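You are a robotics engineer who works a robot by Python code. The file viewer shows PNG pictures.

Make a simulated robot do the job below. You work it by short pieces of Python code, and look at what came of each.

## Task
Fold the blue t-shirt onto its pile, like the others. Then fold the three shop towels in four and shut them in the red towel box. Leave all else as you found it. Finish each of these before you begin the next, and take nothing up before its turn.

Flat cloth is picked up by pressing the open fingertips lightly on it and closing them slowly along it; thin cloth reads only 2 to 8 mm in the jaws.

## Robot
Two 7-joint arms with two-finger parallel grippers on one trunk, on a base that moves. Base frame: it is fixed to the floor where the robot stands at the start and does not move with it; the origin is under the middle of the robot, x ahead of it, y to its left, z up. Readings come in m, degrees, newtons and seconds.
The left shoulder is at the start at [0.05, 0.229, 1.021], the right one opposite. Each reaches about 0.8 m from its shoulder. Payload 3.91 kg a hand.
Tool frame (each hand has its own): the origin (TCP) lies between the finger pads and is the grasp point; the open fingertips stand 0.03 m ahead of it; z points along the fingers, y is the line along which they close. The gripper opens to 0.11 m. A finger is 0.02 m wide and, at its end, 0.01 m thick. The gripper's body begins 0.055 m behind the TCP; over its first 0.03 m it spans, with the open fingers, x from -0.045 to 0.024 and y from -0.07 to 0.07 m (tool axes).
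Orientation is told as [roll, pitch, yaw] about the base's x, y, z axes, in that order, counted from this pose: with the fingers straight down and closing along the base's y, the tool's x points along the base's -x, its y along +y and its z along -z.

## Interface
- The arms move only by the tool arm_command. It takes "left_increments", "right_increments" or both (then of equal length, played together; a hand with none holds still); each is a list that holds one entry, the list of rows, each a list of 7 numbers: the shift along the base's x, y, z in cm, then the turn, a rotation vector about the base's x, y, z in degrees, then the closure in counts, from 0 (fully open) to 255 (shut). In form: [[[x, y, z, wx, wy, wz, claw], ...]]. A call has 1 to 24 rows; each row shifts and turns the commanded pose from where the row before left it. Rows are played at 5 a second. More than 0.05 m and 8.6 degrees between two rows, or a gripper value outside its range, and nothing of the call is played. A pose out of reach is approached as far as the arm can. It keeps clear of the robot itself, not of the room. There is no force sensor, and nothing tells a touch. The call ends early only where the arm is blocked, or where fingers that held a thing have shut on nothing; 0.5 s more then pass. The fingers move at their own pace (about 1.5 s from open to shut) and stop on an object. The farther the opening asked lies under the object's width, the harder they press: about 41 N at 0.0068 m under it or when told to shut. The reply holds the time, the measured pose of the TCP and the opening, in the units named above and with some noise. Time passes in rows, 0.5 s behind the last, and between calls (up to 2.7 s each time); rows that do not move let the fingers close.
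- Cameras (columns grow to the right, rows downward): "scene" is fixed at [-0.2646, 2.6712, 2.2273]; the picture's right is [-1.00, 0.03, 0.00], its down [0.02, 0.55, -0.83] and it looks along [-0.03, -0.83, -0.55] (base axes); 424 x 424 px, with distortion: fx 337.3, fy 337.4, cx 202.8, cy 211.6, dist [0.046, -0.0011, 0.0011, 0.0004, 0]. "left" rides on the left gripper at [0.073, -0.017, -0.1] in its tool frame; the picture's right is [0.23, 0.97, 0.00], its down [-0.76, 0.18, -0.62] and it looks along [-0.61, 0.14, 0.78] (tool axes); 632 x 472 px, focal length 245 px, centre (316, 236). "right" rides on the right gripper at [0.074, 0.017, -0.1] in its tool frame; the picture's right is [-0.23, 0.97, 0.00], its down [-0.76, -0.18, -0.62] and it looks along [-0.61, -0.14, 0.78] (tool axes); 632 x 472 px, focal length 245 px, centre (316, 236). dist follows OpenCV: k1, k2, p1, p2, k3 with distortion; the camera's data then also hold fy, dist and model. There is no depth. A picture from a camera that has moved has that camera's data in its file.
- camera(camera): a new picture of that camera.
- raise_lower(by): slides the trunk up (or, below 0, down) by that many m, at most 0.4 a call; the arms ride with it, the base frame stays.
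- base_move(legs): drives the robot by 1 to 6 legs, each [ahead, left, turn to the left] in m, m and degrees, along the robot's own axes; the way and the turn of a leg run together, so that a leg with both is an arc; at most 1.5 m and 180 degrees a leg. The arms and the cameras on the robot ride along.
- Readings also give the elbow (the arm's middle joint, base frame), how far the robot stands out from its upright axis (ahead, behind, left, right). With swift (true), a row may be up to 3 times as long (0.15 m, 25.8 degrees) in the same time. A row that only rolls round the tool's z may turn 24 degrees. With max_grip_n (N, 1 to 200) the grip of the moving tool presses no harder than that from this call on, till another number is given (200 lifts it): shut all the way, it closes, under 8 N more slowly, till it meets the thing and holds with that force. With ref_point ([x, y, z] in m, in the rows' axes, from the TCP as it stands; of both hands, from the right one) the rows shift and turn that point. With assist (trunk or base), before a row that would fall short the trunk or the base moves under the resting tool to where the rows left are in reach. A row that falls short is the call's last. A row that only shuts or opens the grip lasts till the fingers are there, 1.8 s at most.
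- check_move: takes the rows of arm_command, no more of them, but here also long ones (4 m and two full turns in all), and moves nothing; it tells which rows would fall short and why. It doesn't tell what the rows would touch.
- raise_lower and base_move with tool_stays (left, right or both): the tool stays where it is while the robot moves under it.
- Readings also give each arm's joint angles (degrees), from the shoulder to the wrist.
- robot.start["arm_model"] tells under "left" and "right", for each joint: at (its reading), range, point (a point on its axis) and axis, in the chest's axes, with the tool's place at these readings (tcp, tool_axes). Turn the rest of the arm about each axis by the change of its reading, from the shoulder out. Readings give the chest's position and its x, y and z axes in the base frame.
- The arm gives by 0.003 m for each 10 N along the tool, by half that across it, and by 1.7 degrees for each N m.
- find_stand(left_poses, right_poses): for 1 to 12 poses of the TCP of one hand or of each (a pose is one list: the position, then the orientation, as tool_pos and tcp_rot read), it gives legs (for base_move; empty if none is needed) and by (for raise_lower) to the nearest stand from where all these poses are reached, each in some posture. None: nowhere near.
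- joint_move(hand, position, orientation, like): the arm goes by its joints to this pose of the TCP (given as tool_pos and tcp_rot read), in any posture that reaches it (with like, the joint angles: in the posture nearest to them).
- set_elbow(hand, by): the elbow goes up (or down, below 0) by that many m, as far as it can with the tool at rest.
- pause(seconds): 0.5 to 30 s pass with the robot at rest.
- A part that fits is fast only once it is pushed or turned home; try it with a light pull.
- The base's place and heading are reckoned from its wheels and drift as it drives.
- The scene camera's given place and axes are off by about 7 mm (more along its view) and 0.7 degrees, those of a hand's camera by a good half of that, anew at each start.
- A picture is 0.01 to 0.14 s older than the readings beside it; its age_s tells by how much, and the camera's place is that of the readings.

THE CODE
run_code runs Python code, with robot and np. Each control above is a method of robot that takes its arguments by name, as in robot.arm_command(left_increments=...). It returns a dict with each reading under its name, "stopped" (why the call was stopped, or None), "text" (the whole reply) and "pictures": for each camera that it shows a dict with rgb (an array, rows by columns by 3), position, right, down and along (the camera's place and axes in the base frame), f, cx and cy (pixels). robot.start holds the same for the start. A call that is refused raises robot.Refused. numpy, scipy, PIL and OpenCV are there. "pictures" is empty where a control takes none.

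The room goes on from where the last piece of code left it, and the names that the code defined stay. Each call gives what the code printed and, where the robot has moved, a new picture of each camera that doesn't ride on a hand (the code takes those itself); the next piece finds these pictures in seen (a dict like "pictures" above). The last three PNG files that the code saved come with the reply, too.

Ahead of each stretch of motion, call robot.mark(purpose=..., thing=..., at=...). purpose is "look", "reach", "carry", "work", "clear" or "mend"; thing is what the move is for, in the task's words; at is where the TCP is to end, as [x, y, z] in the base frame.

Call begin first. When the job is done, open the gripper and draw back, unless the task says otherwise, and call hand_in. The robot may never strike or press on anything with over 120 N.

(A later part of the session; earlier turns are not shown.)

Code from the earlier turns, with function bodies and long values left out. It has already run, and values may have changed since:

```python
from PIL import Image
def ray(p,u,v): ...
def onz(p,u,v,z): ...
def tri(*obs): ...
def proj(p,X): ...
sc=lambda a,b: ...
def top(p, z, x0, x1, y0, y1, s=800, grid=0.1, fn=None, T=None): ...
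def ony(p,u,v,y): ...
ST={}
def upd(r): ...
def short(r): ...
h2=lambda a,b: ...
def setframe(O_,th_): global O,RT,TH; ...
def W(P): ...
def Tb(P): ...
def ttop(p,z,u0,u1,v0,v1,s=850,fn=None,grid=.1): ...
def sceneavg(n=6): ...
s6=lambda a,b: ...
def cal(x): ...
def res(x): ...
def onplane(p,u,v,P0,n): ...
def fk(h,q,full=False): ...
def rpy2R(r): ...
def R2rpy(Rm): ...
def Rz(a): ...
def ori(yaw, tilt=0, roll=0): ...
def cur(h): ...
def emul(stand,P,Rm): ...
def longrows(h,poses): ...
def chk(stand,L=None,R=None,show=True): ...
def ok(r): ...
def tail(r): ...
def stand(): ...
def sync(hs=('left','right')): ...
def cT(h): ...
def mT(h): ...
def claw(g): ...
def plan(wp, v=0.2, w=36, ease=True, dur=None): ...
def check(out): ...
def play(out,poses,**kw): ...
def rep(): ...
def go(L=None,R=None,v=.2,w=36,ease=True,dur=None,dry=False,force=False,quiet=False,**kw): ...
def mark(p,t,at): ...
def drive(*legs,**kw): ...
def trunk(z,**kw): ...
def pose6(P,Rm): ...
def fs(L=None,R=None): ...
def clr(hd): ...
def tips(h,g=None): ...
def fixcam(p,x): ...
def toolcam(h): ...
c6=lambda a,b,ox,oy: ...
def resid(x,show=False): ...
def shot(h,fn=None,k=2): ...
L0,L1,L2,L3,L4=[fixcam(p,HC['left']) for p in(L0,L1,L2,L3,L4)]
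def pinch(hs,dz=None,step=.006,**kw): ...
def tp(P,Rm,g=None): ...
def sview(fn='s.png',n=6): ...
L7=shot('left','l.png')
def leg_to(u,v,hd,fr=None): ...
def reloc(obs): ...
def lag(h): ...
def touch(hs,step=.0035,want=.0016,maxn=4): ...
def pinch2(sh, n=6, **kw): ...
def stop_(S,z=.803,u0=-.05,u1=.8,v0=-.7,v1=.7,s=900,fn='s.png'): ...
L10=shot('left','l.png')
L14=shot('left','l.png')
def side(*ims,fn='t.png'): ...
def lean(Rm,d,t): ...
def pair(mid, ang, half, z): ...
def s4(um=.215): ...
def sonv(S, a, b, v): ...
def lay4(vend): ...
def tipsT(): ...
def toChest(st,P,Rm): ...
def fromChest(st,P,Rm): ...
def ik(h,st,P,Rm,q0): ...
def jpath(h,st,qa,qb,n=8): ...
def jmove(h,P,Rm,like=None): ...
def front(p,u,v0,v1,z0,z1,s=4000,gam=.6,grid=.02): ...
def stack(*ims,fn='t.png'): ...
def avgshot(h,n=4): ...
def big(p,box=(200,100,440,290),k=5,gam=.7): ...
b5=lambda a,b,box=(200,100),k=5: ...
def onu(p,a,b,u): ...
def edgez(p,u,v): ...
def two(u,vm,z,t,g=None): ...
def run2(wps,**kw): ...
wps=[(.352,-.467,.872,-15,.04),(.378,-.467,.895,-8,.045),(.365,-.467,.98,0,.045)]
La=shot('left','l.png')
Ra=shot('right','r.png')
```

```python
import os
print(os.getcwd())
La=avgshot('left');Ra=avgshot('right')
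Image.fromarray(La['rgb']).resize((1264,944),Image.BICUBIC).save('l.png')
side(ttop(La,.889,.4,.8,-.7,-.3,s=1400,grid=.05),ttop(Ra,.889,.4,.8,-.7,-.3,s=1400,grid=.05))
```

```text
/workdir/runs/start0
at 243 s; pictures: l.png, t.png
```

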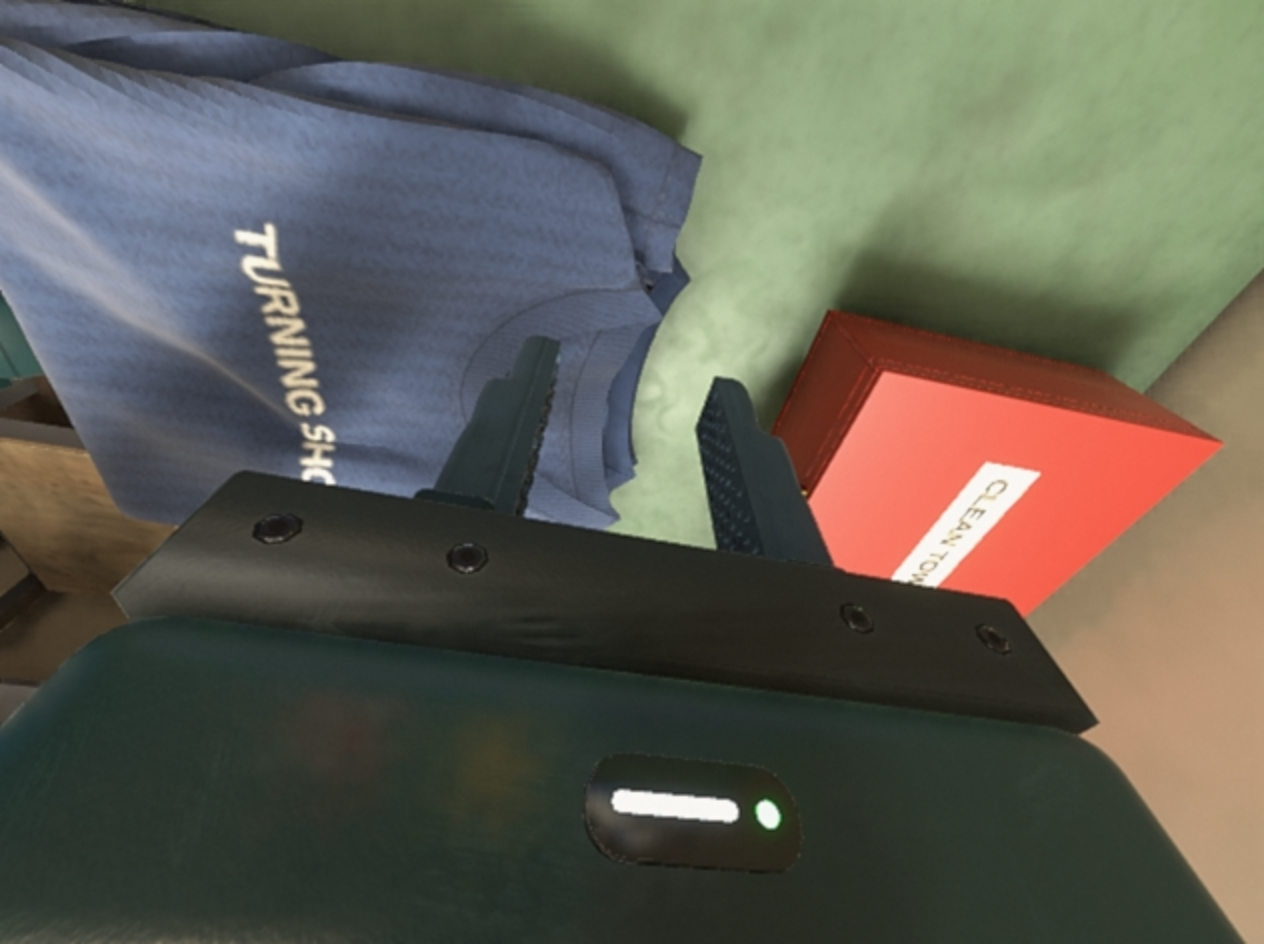

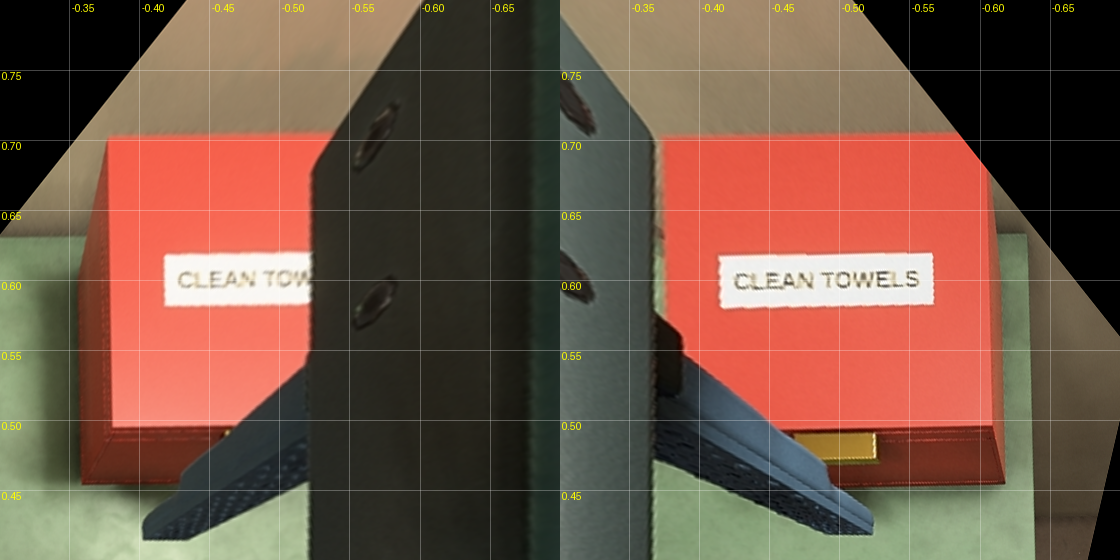

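```python
print(ST['text'][:2500])
for j in robot.start['arm_model']['left']['joints'] if 'joints' in robot.start['arm_model']['left'] else [robot.start['arm_model']['left']]: print(j)
for nm in ['L1','L2','L3','L7','L10','L14','R3']:
    p=globals()[nm];print(nm,np.round(Tb(np.array(p['position'])),3))
side(ttop(L1,.81,-.05,.75,.15,.75,s=1000),ttop(L2,.81,-.05,.75,.15,.75,s=1000),fn='a.png')
side(ttop(L3,.81,-.05,.75,.15,.75,s=1000),ttop(L7,.81,-.05,.75,.15,.75,s=1000),fn='b.png')
side(ttop(L10,.81,-.05,.75,.15,.75,s=1000),ttop(L14,.81,-.05,.75,.15,.75,s=1000),fn='c.png')
```

```text
t: 243.0
left_tool_pos: [1.0913, -0.2594, 1.0097]
left_tcp_rot: [0.0, 0.1, -78.5]
left_finger_gap: 0.0445
left_joint angles: [93.6, 14.0, -97.1, 59.4, 96.1, -86.5, -45.9]
left_elbow: [0.8279, -0.1151, 1.2161]
right_tool_pos: [1.1324, -0.4491, 1.015]
right_tcp_rot: [0.0, 0.3, 101.4]
right_finger_gap: 0.0442
right_joint angles: [92.2, 17.1, -93.1, 61.6, 92.8, -89.0, -44.6]
right_elbow: [0.9512, -0.688, 1.2099]
left joints allow a turn about the tool's z of: [120.0, -220.0]
right joints allow a turn about the tool's z of: [220.0, -120.0]
trunk travel left (down, up): [-0.42, 0.083]
robot x, y, heading: [0.5437, -0.4682, 12.4]
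stands out: [0.64, 0.3, 0.35, 0.36]
chest position: [0.543, -0.4699, 1.1994]
chest axes: [[0.9766, 0.2149, 0.0], [-0.2149, 0.9766, 0.0], [0.0, 0.0, 1.0]]
{'at': [123.33, 50.92, -111.49, 83.76, 110.05, -96.98, 30.44], 'range': [[-66.0, 170.0], [-23.0, 147.0], [-147.0, 147.0], [2.0, 144.0], [-164.0, 164.0], [-115.0, 115.0], [-172.0, 172.0]], 'point': [[0.05, 0.1646, 0.0], [0.05, 0.229, 0.0], [0.099, 0.3012, 0.0322], [0.2294, 0.4579, 0.1092], [0.3204, 0.4267, 0.1282], [0.4953, 0.325, 0.1543], [0.4954, 0.3245, 0.0993]], 'axis': [[0.0, -1.0, 0.0], [-0.5494, 0.0, 0.8355], [-0.5268, -0.7762, -0.3464], [0.2737, 0.2309, -0.9337], [-0.8573, 0.4987, -0.1279], [-0.5035, -0.864, 0.0059], [-0.0027, 0.0084, 1.0]], 'slides': [False, False, False, False, False, False, False], 'tcp': [0.4958, 0.3234, -0.0357], 'tool_axes': [[-1.0, -0.0037, -0.0026], [-0.0037, 1.0, -0.0084], [0.0027, -0.0084, -1.0]]}
L1 [0.026 0.343 1.326]
L2 [0.206 0.302 1.327]
L3 [0.074 0.436 1.117]
L7 [0.123 0.117 1.148]
L10 [0.339 0.109 1.139]
L14 [0.363 0.118 1.145]
R3 [ 0.279 -0.004  1.115]
at 243 s; pictures: a.png, b.png, c.png
```

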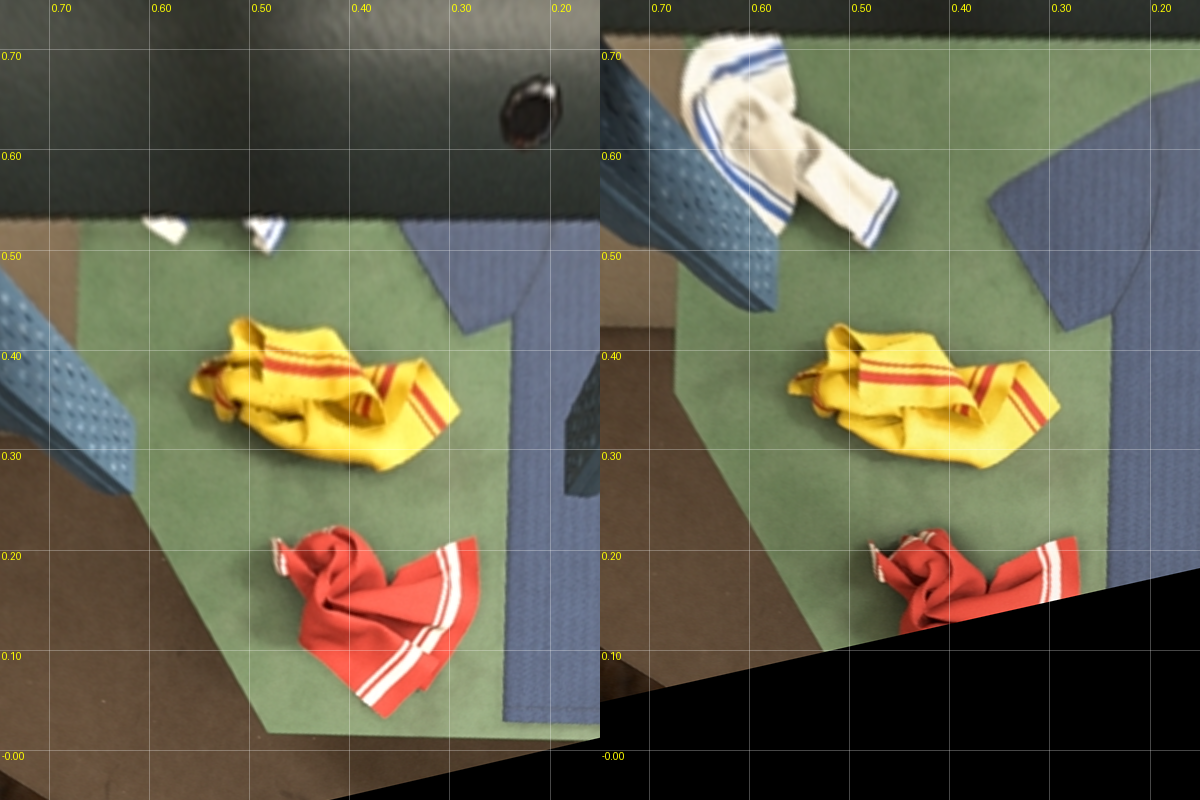

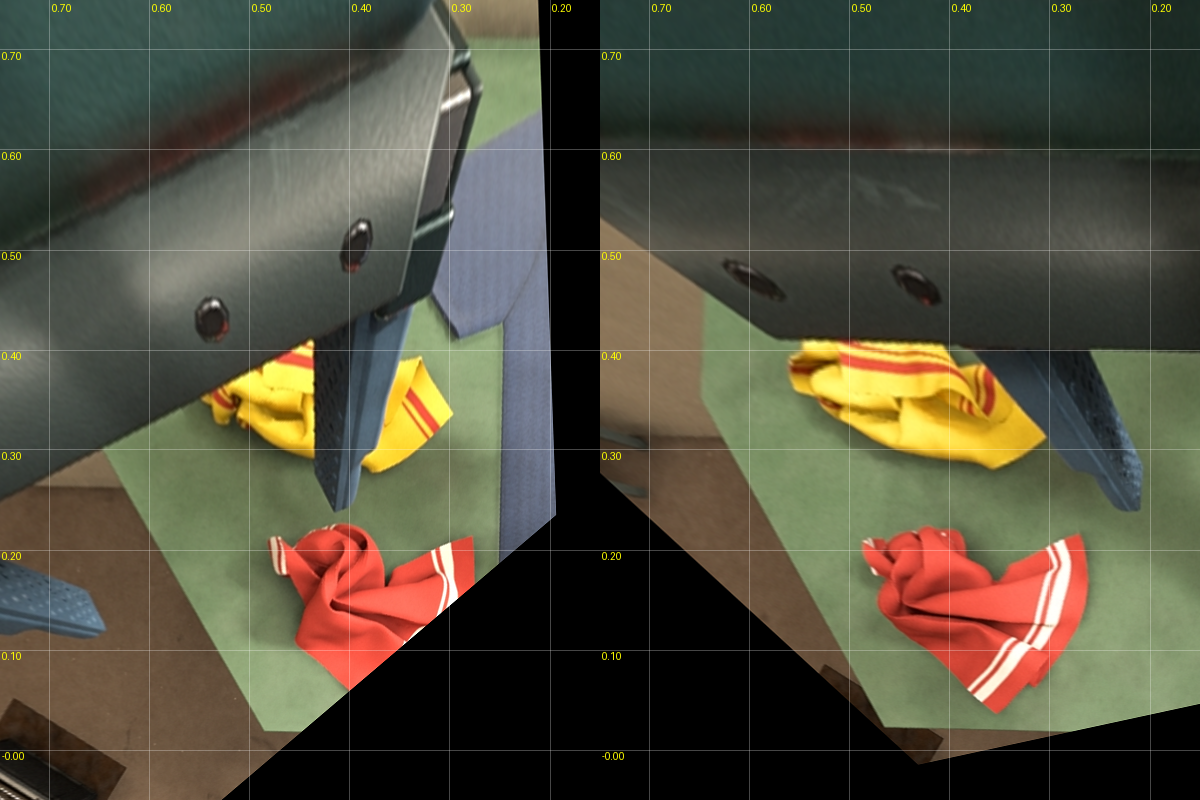

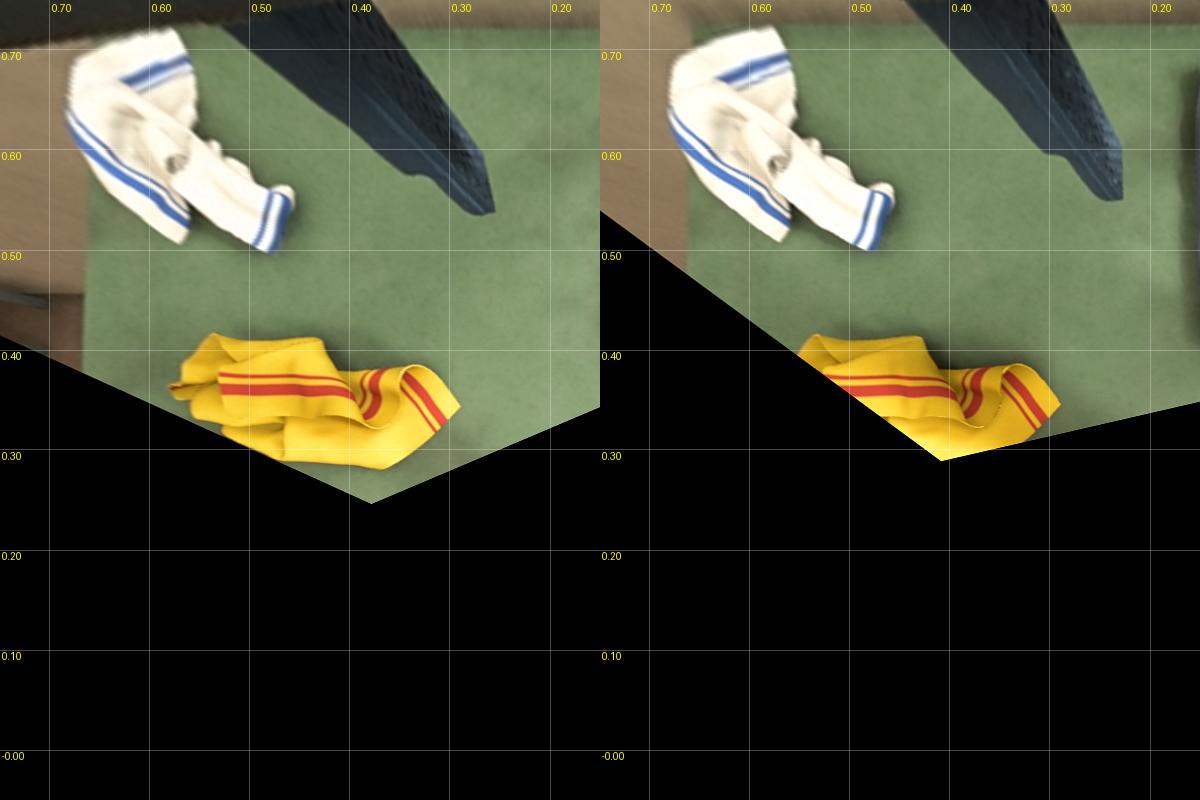

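```python
pts=[(La,830,311),(Ra,21,293),(Ra,905,2),(Ra,1115,522),(Ra,1074,598),(Ra,400,231)]
B=[onz(p,*h2(a,b),.798) for p,a,b in pts]
for b in B: print(Tb(b).round(3))
for st in [(-.225,.18,0,1.2),(-.225,.22,0,1.2),(-.24,.12,20,1.2)]:
    r=chk(st,L=[((.3,st[1]+.1,1.0),ori(-80)),((.05,.365,.9),ori(-42)),((.05,.365,.832),ori(-42))],R=[((.33,st[1]-.1,1.0),ori(100)),((.195,.292,.9),ori(175)),((.195,.292,.835),ori(175))],show=False)
    print(st,ok(r),r['text'][:400] if r and not ok(r) else '')
```

```text
[ 0.499 -0.382  0.798]
[ 0.747 -0.628  0.798]
[ 0.217 -0.642  0.798]
[-0.006 -0.242  0.798]
[-0.005 -0.13   0.798]
[ 0.497 -0.607  0.798]
(-0.225, 0.18, 0, 1.2) True 
(-0.225, 0.22, 0, 1.2) True 
(-0.24, 0.12, 20, 1.2) True 
at 243 s; pictures: scene
```

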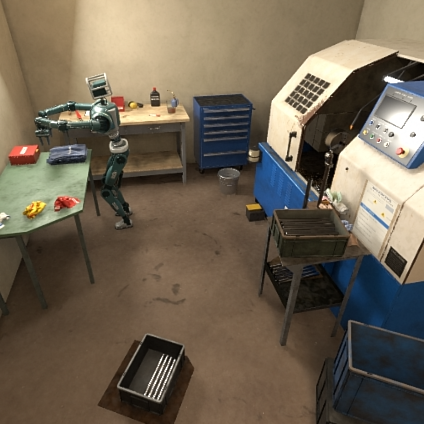

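```python
reloc([(B[0],None,-.395),(B[1],None,-.652),(B[2],None,-.655),(B[3],-.003,None),(B[4],-.003,None)])
print(stand())
mark('reach','red shop towel',(.05,.365,.95))
drive(leg_to(-.228,.2,0))
La=avgshot('left');Ra=avgshot('right')
Image.fromarray(La['rgb']).resize((1264,944),Image.BICUBIC).save('l.png')
Image.fromarray(Ra['rgb']).resize((1264,944),Image.BICUBIC).save('r.png')
side(ttop(La,.81,-.05,.75,.15,.75,s=1000),ttop(Ra,.81,-.05,.75,.15,.75,s=1000))
rep()
```

```text
reloc [-0.0073  0.0061  1.0674] [-3.4  2.2  1.1 -1.5  1.5]
[-0.2176 -0.4704 -0.195   1.1994]
stand [-0.224  0.19   0.033  1.199]
left at [0.3568 0.2779 1.0097] rpy [ -0.1   0.1 -90.8] lag mm [0. 0. 0.] gap 0.0445 q [93.6, 14.0, -97.1, 59.3, 96.2, -86.6, -46.0]
right at [0.356 0.084 1.015] rpy [ 0.   0.3 89.1] lag mm [0. 0. 0.] gap 0.0442 q [92.2, 17.1, -93.1, 61.6, 92.9, -89.0, -44.7]
t 249.0 stand [-0.224  0.19   0.033  1.199]
at 249 s; pictures: scene, l.png, r.png, t.png
```

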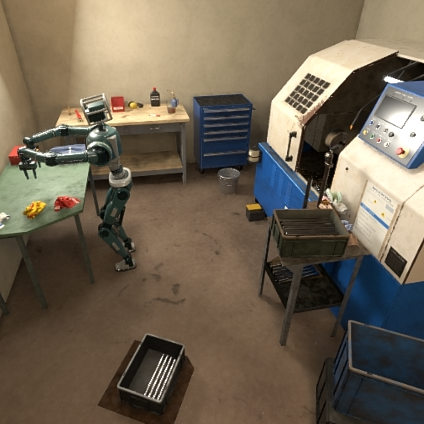

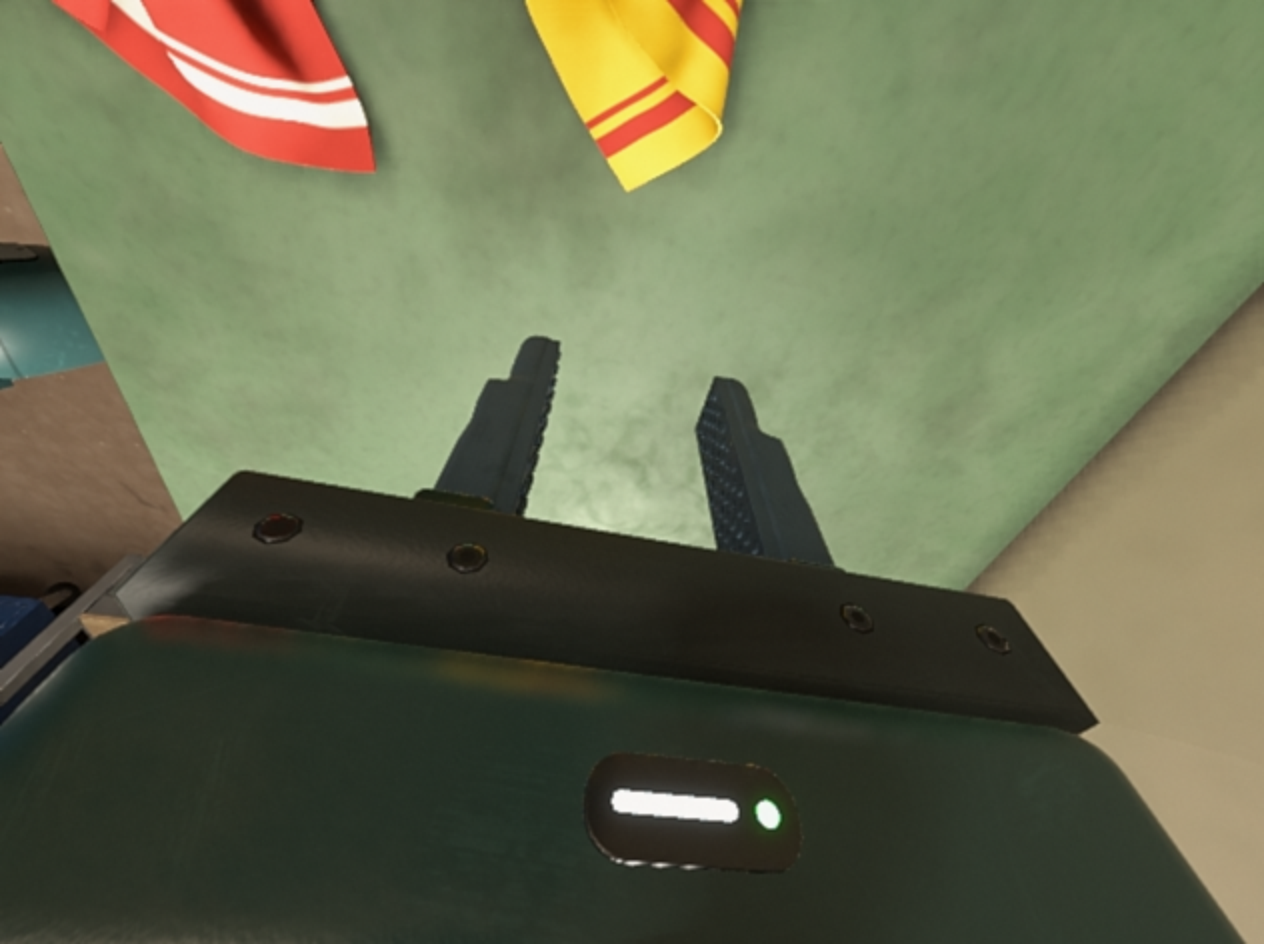

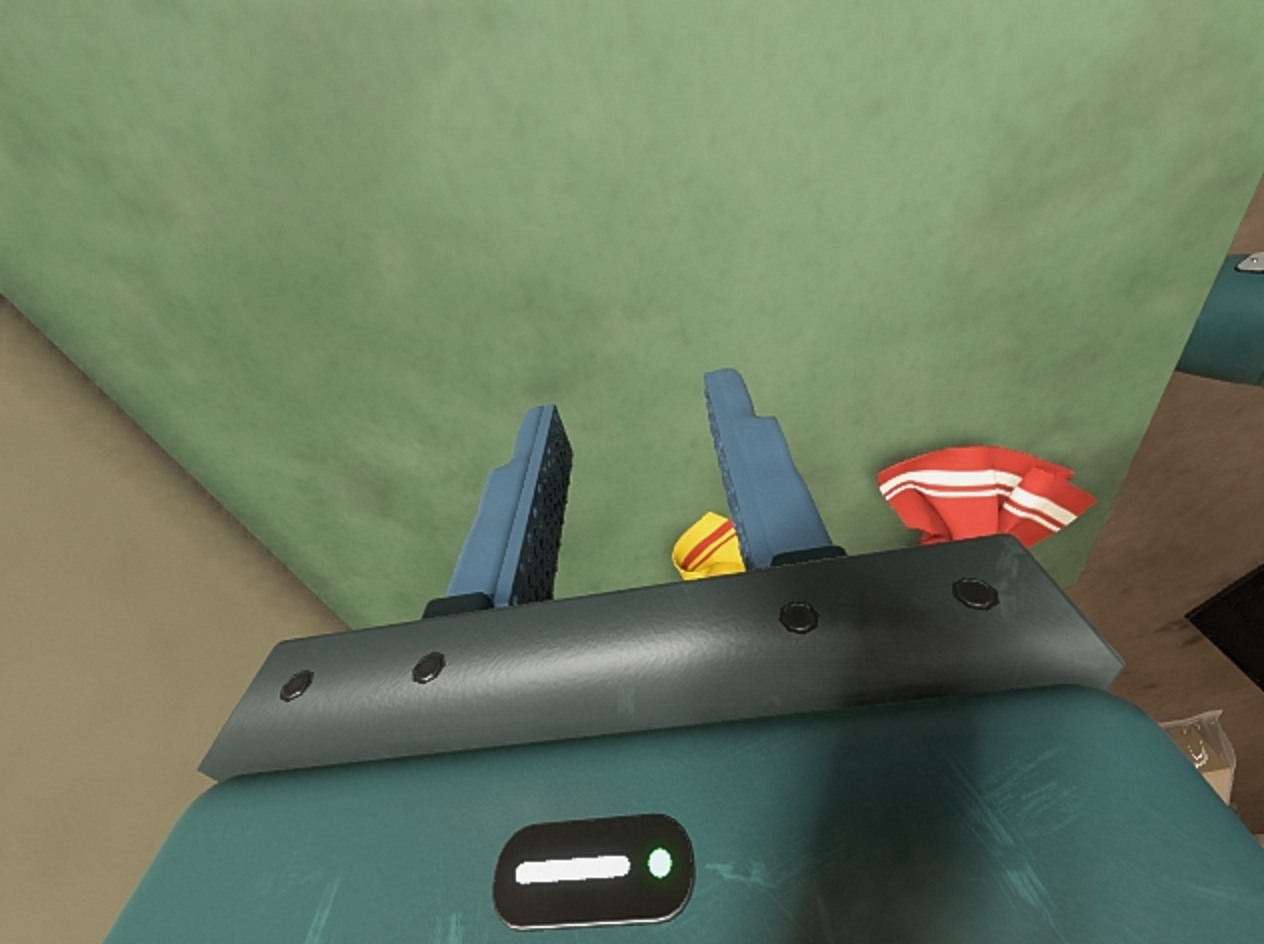

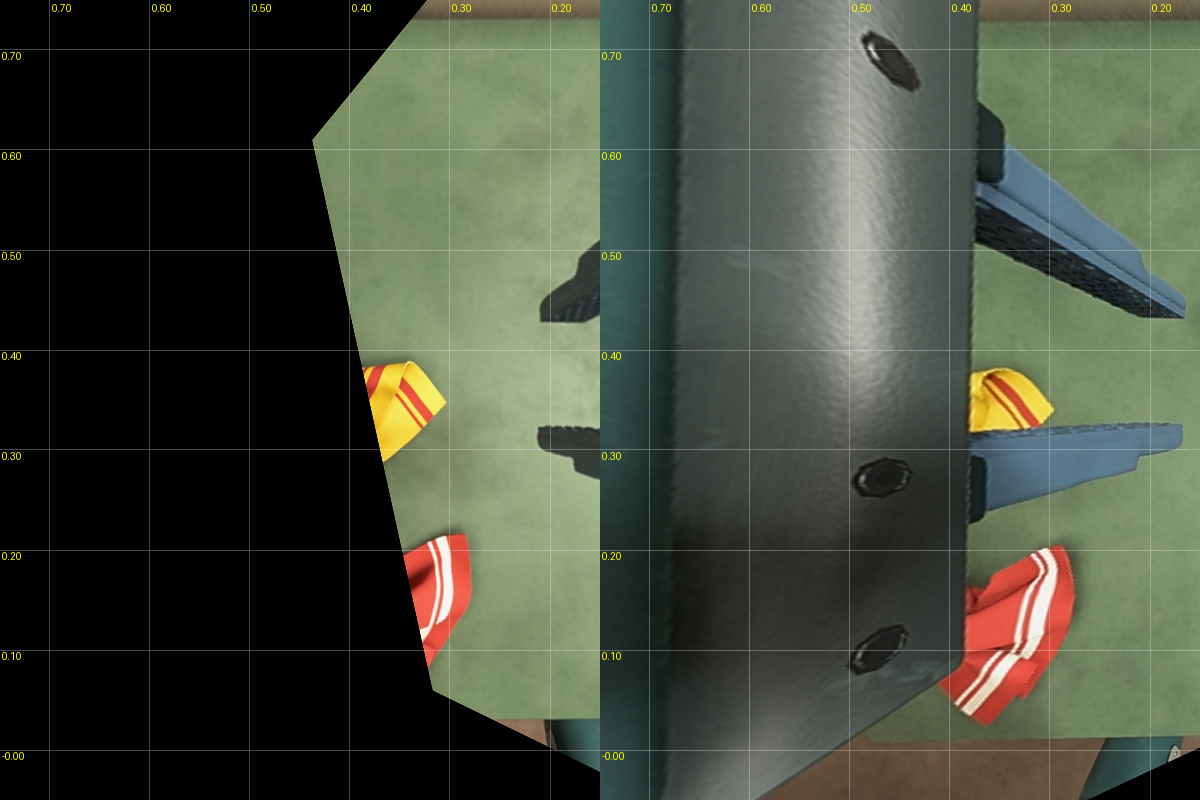

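```python
mark('reach','red shop towel',(.05,.365,.92))
go(L=[((.17,.38,.985),ori(-62),.04),((.047,.368,.92),ori(-42),.038)],R=[((.29,.17,.99),ori(135),.04),((.193,.297,.92),ori(175),.038)],v=.2,w=40)
La=avgshot('left');Ra=avgshot('right')
Image.fromarray(La['rgb']).resize((1264,944),Image.BICUBIC).save('l.png')
Image.fromarray(Ra['rgb']).resize((1264,944),Image.BICUBIC).save('r.png')
side(ttop(La,.802,-.03,.27,.22,.52,s=2000,grid=.05),ttop(Ra,.805,-.03,.27,.22,.52,s=2000,grid=.05))
```

```text
left at [0.0466 0.3672 0.9204] rpy [  0.2   0.2 -42. ] lag mm [-0.4 -0.8  0.4] gap 0.0388 q [86.2, 54.2, -108.3, 140.8, 71.8, -78.7, 46.8]
right at [0.193  0.2962 0.9195] rpy [  0.1   0.1 175. ] lag mm [-0.  -0.8 -0.5] gap 0.0381 q [83.8, -5.0, -98.7, 76.1, 85.8, -80.7, -93.1]
t 252.0 stand [-0.224  0.189  0.033  1.196]
at 252 s; pictures: scene, l.png, r.png, t.png
```

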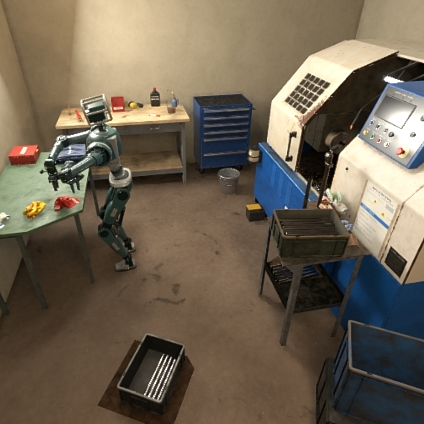

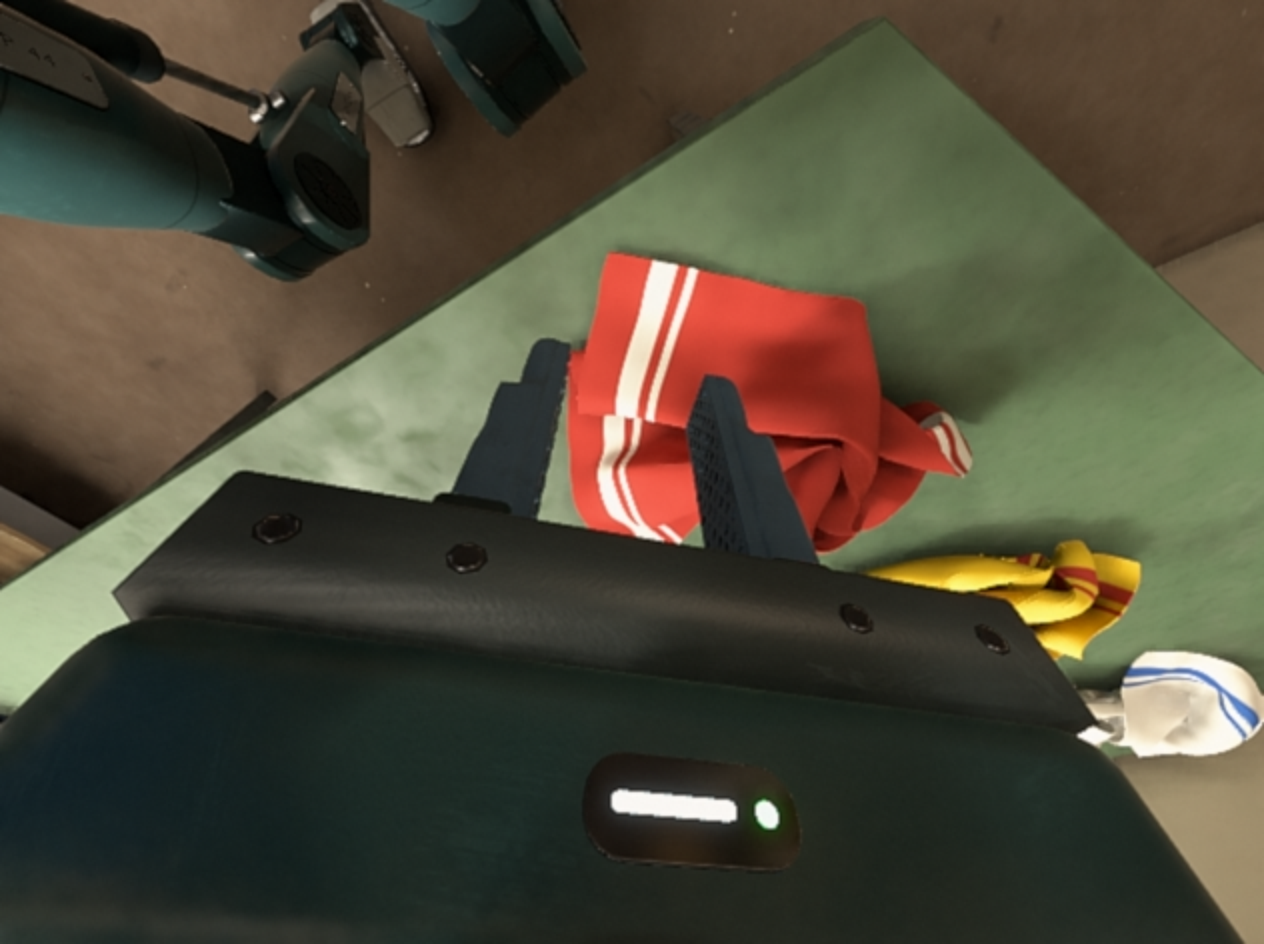

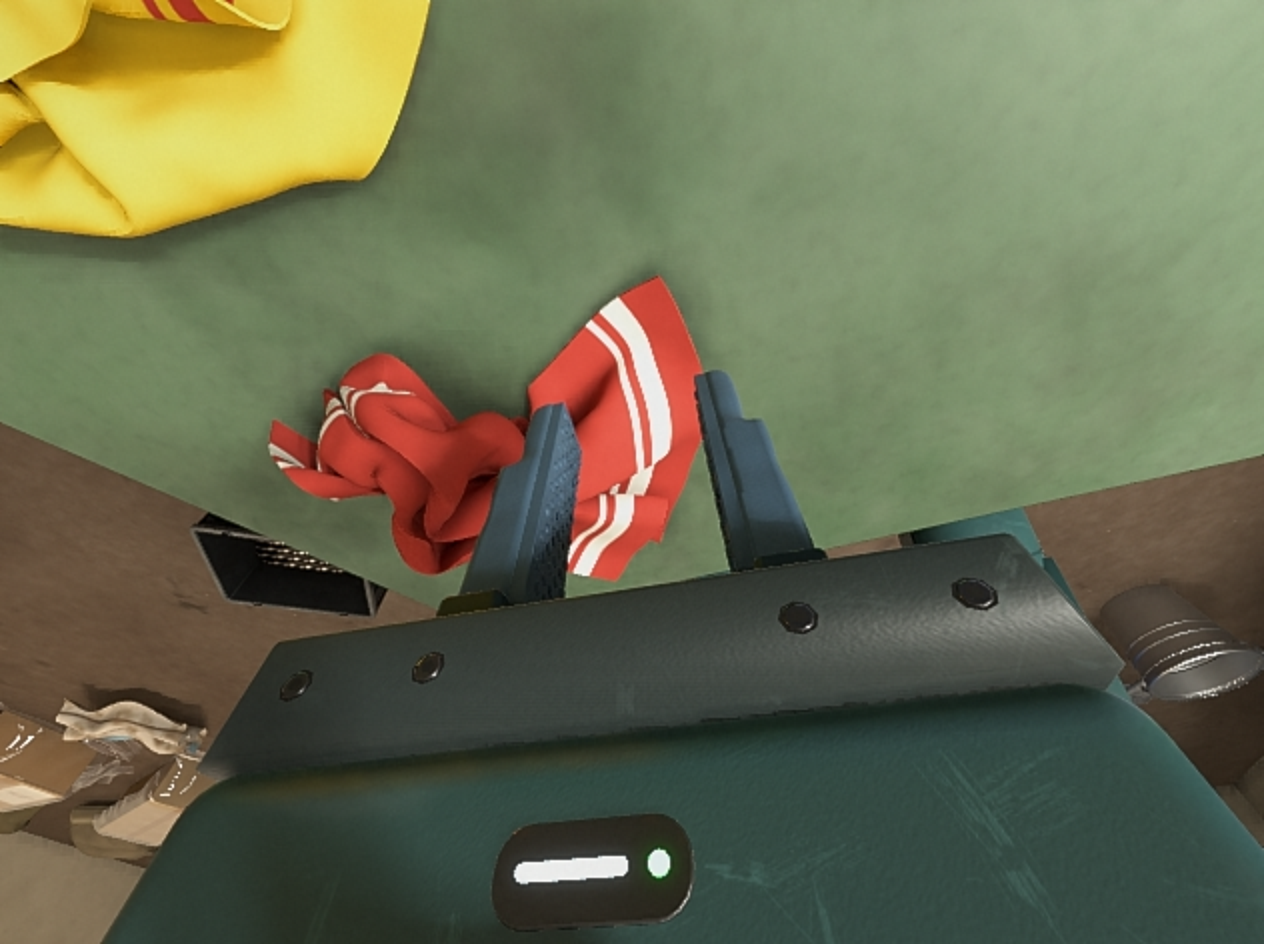

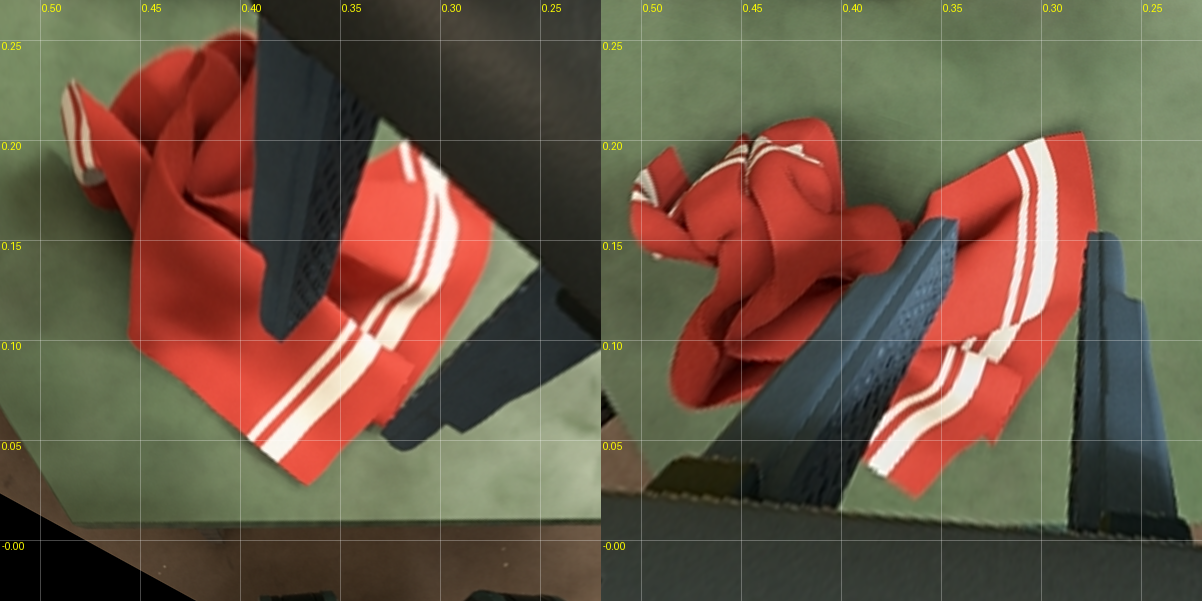

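```python
X,e=tri((La,*h2(608,252)),(Ra,*h2(615,581)));print(Tb(X),e)
A=Tb(onz(La,*h2(608,252),.802));Bc=Tb(onz(Ra,*h2(660,276),.81));print(A,Bc)
def uv(a): return np.array([np.cos(np.radians(a)),np.sin(np.radians(a)),0])
pa=A+.012*uv(-40)+.016*uv(50);pb=Bc+.013*uv(188)+.016*uv(100)
print(pa,pb)
mark('reach','red shop towel',(pa[0],pa[1],.832))
go(L=[((pa[0],pa[1],.86),ori(-40),None),((pa[0],pa[1],.834),None,None)],R=[((pb[0],pb[1],.863),ori(188),None),((pb[0],pb[1],.837),None,None)],v=[.12,.06])
touch(['left','right'])
La=shot('left');Ra=shot('right');side(big(La,k=3),big(Ra,k=3))
```

```text
[0.0251 0.3646 0.8074] [0.0029, 0.0029]
[0.0272 0.3665 0.802 ] [0.2054 0.2791 0.81  ]
[0.0467 0.3711 0.802 ] [0.1898 0.293  0.81  ]
left at [0.0468 0.3698 0.834 ] rpy [  0.2  -0.1 -39.9] lag mm [ 0.1 -1.3  0. ] gap 0.0388 q [73.8, 51.2, -114.9, 131.7, 55.6, -70.6, 48.9]
right at [0.19   0.292  0.8366] rpy [   0.1   -0.1 -172.2] lag mm [ 0.2 -1.  -0.4] gap 0.0381 q [74.9, -6.5, -104.4, 69.8, 79.9, -73.5, -108.1]
t 253.6 stand [-0.224  0.189  0.033  1.201]
{'left': (np.float64(0.828), np.float64(2.5)), 'right': (np.float64(0.8332), np.float64(3.2))}
at 255 s; pictures: scene, t.png
```

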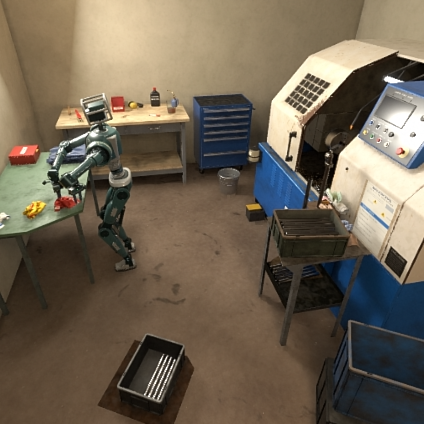

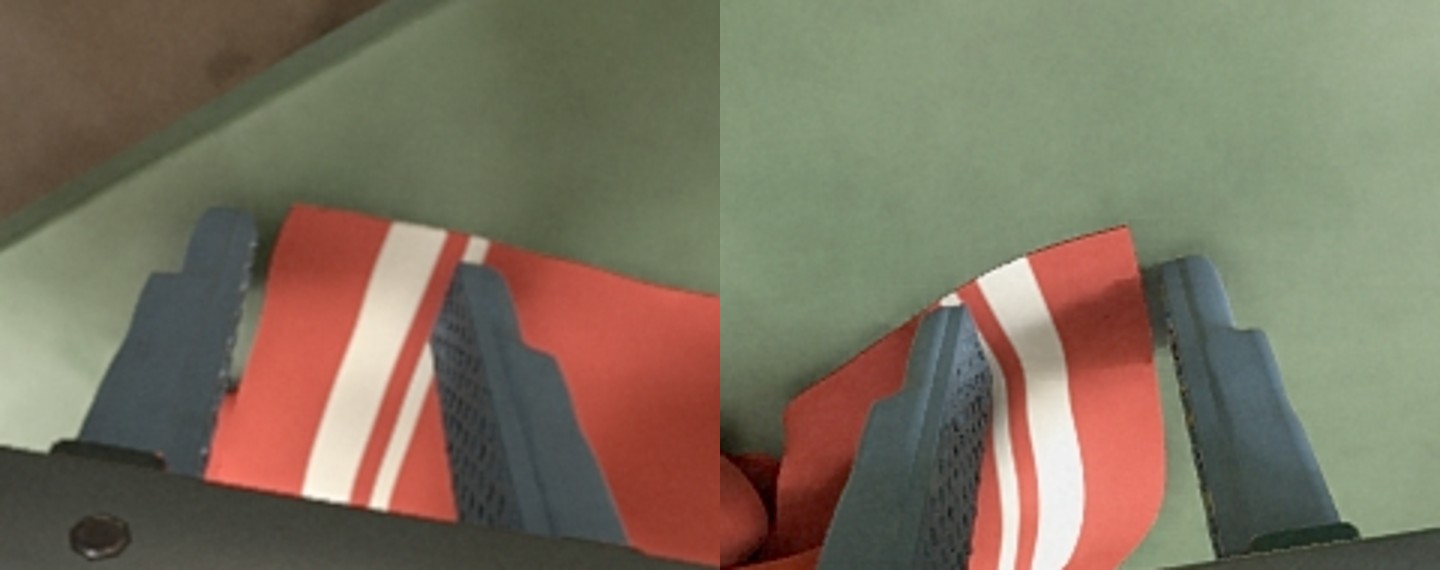

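```python
pinch2({'left':.012*uv(50),'right':.012*uv(98)},n=5)
La=shot('left');Ra=shot('right');side(big(La,k=3),big(Ra,k=3))
```

```text
left at [0.0536 0.3783 0.8282] rpy [ -0.1  -0.1 -40.2] lag mm [-0.8 -1.9  2.7] gap 0.0031 q [75.2, 52.3, -116.4, 130.0, 56.6, -68.3, 46.1]
right at [0.1883 0.3031 0.8334] rpy [   0.     0.1 -172. ] lag mm [ 0.1 -1.8  3.4] gap 0.0031 q [74.2, -8.6, -104.2, 67.4, 79.6, -73.5, -108.5]
t 256.5 stand [-0.225  0.188  0.033  1.199]
at 257 s; pictures: scene, t.png
```

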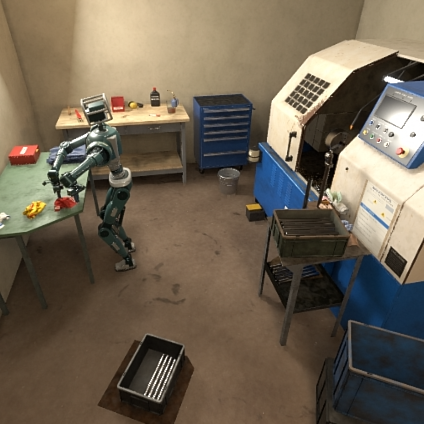

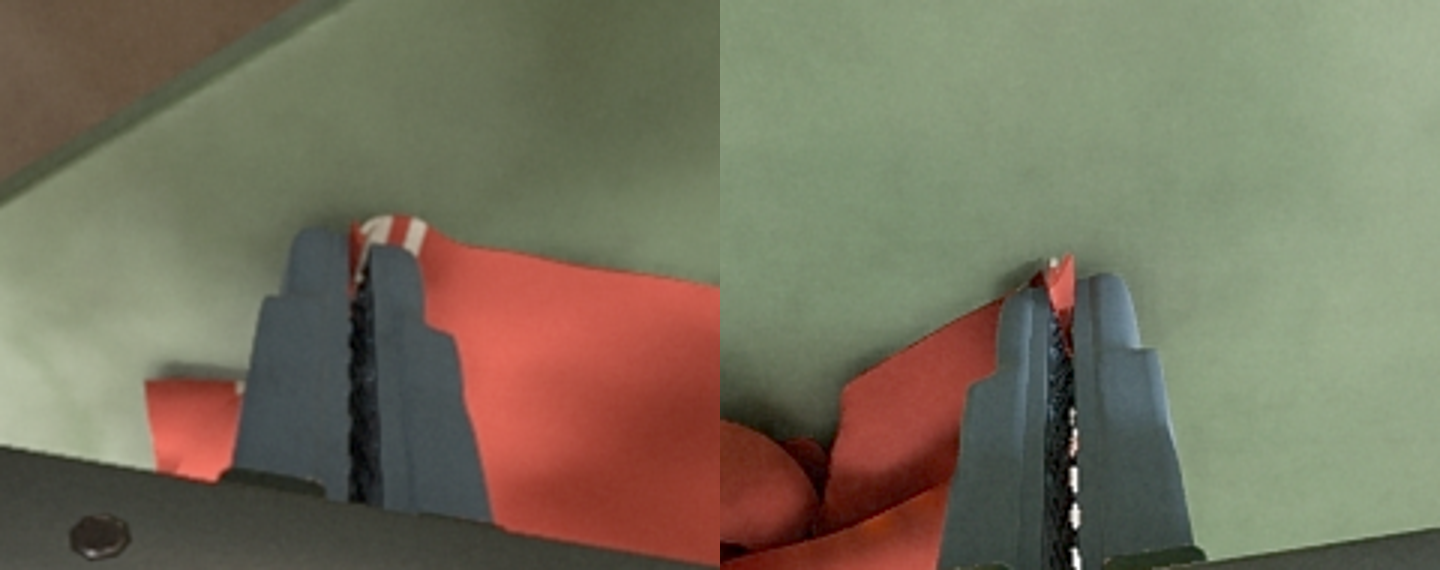

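```python
DZR=.004
def hold(u,v,ang,half,z,ln=0,tilt=0,g=None):
    a,b=pair((u,v),ang,half,z)
    return tp(a,lean(ori(ang-180,tilt),ang-90,ln),g),tp(b+[0,0,DZR],lean(ori(ang,tilt),ang-90,ln),g)
def runh(wps,**kw):
    w=[hold(*x) for x in wps];return go(L=[x[0] for x in w],R=[x[1] for x in w],**kw)
wps=[(.125,.335,148,.085,.88),(.16,.29,128,.105,1.03),(.25,.19,105,.115,1.14),(.36,.10,90,.118,1.16)]
if runh(wps,v=.22,w=40,dry=True):
    mark('work','red shop towel',(.36,.218,1.19))
    runh(wps,v=.22,w=40)
    La=shot('left','l.png');Ra=shot('right','r.png');S1=sview()
```

```text
left at [0.3595 0.2169 1.1903] rpy [  0.1   0.  -90.1] lag mm [-0.5 -1.1  0.3] gap 0.0027 q [108.2, -4.2, -88.0, 31.5, 99.1, -105.6, -52.8]
right at [ 0.3596 -0.0186  1.1934] rpy [-0.1  0.  89.9] lag mm [-0.4 -0.6 -0.6] gap 0.0031 q [108.4, 23.8, -88.6, 52.7, 98.3, -107.1, -59.5]
t 261.0 stand [-0.224  0.189  0.033  1.199]
at 263 s; pictures: scene, l.png, r.png, s.png
```

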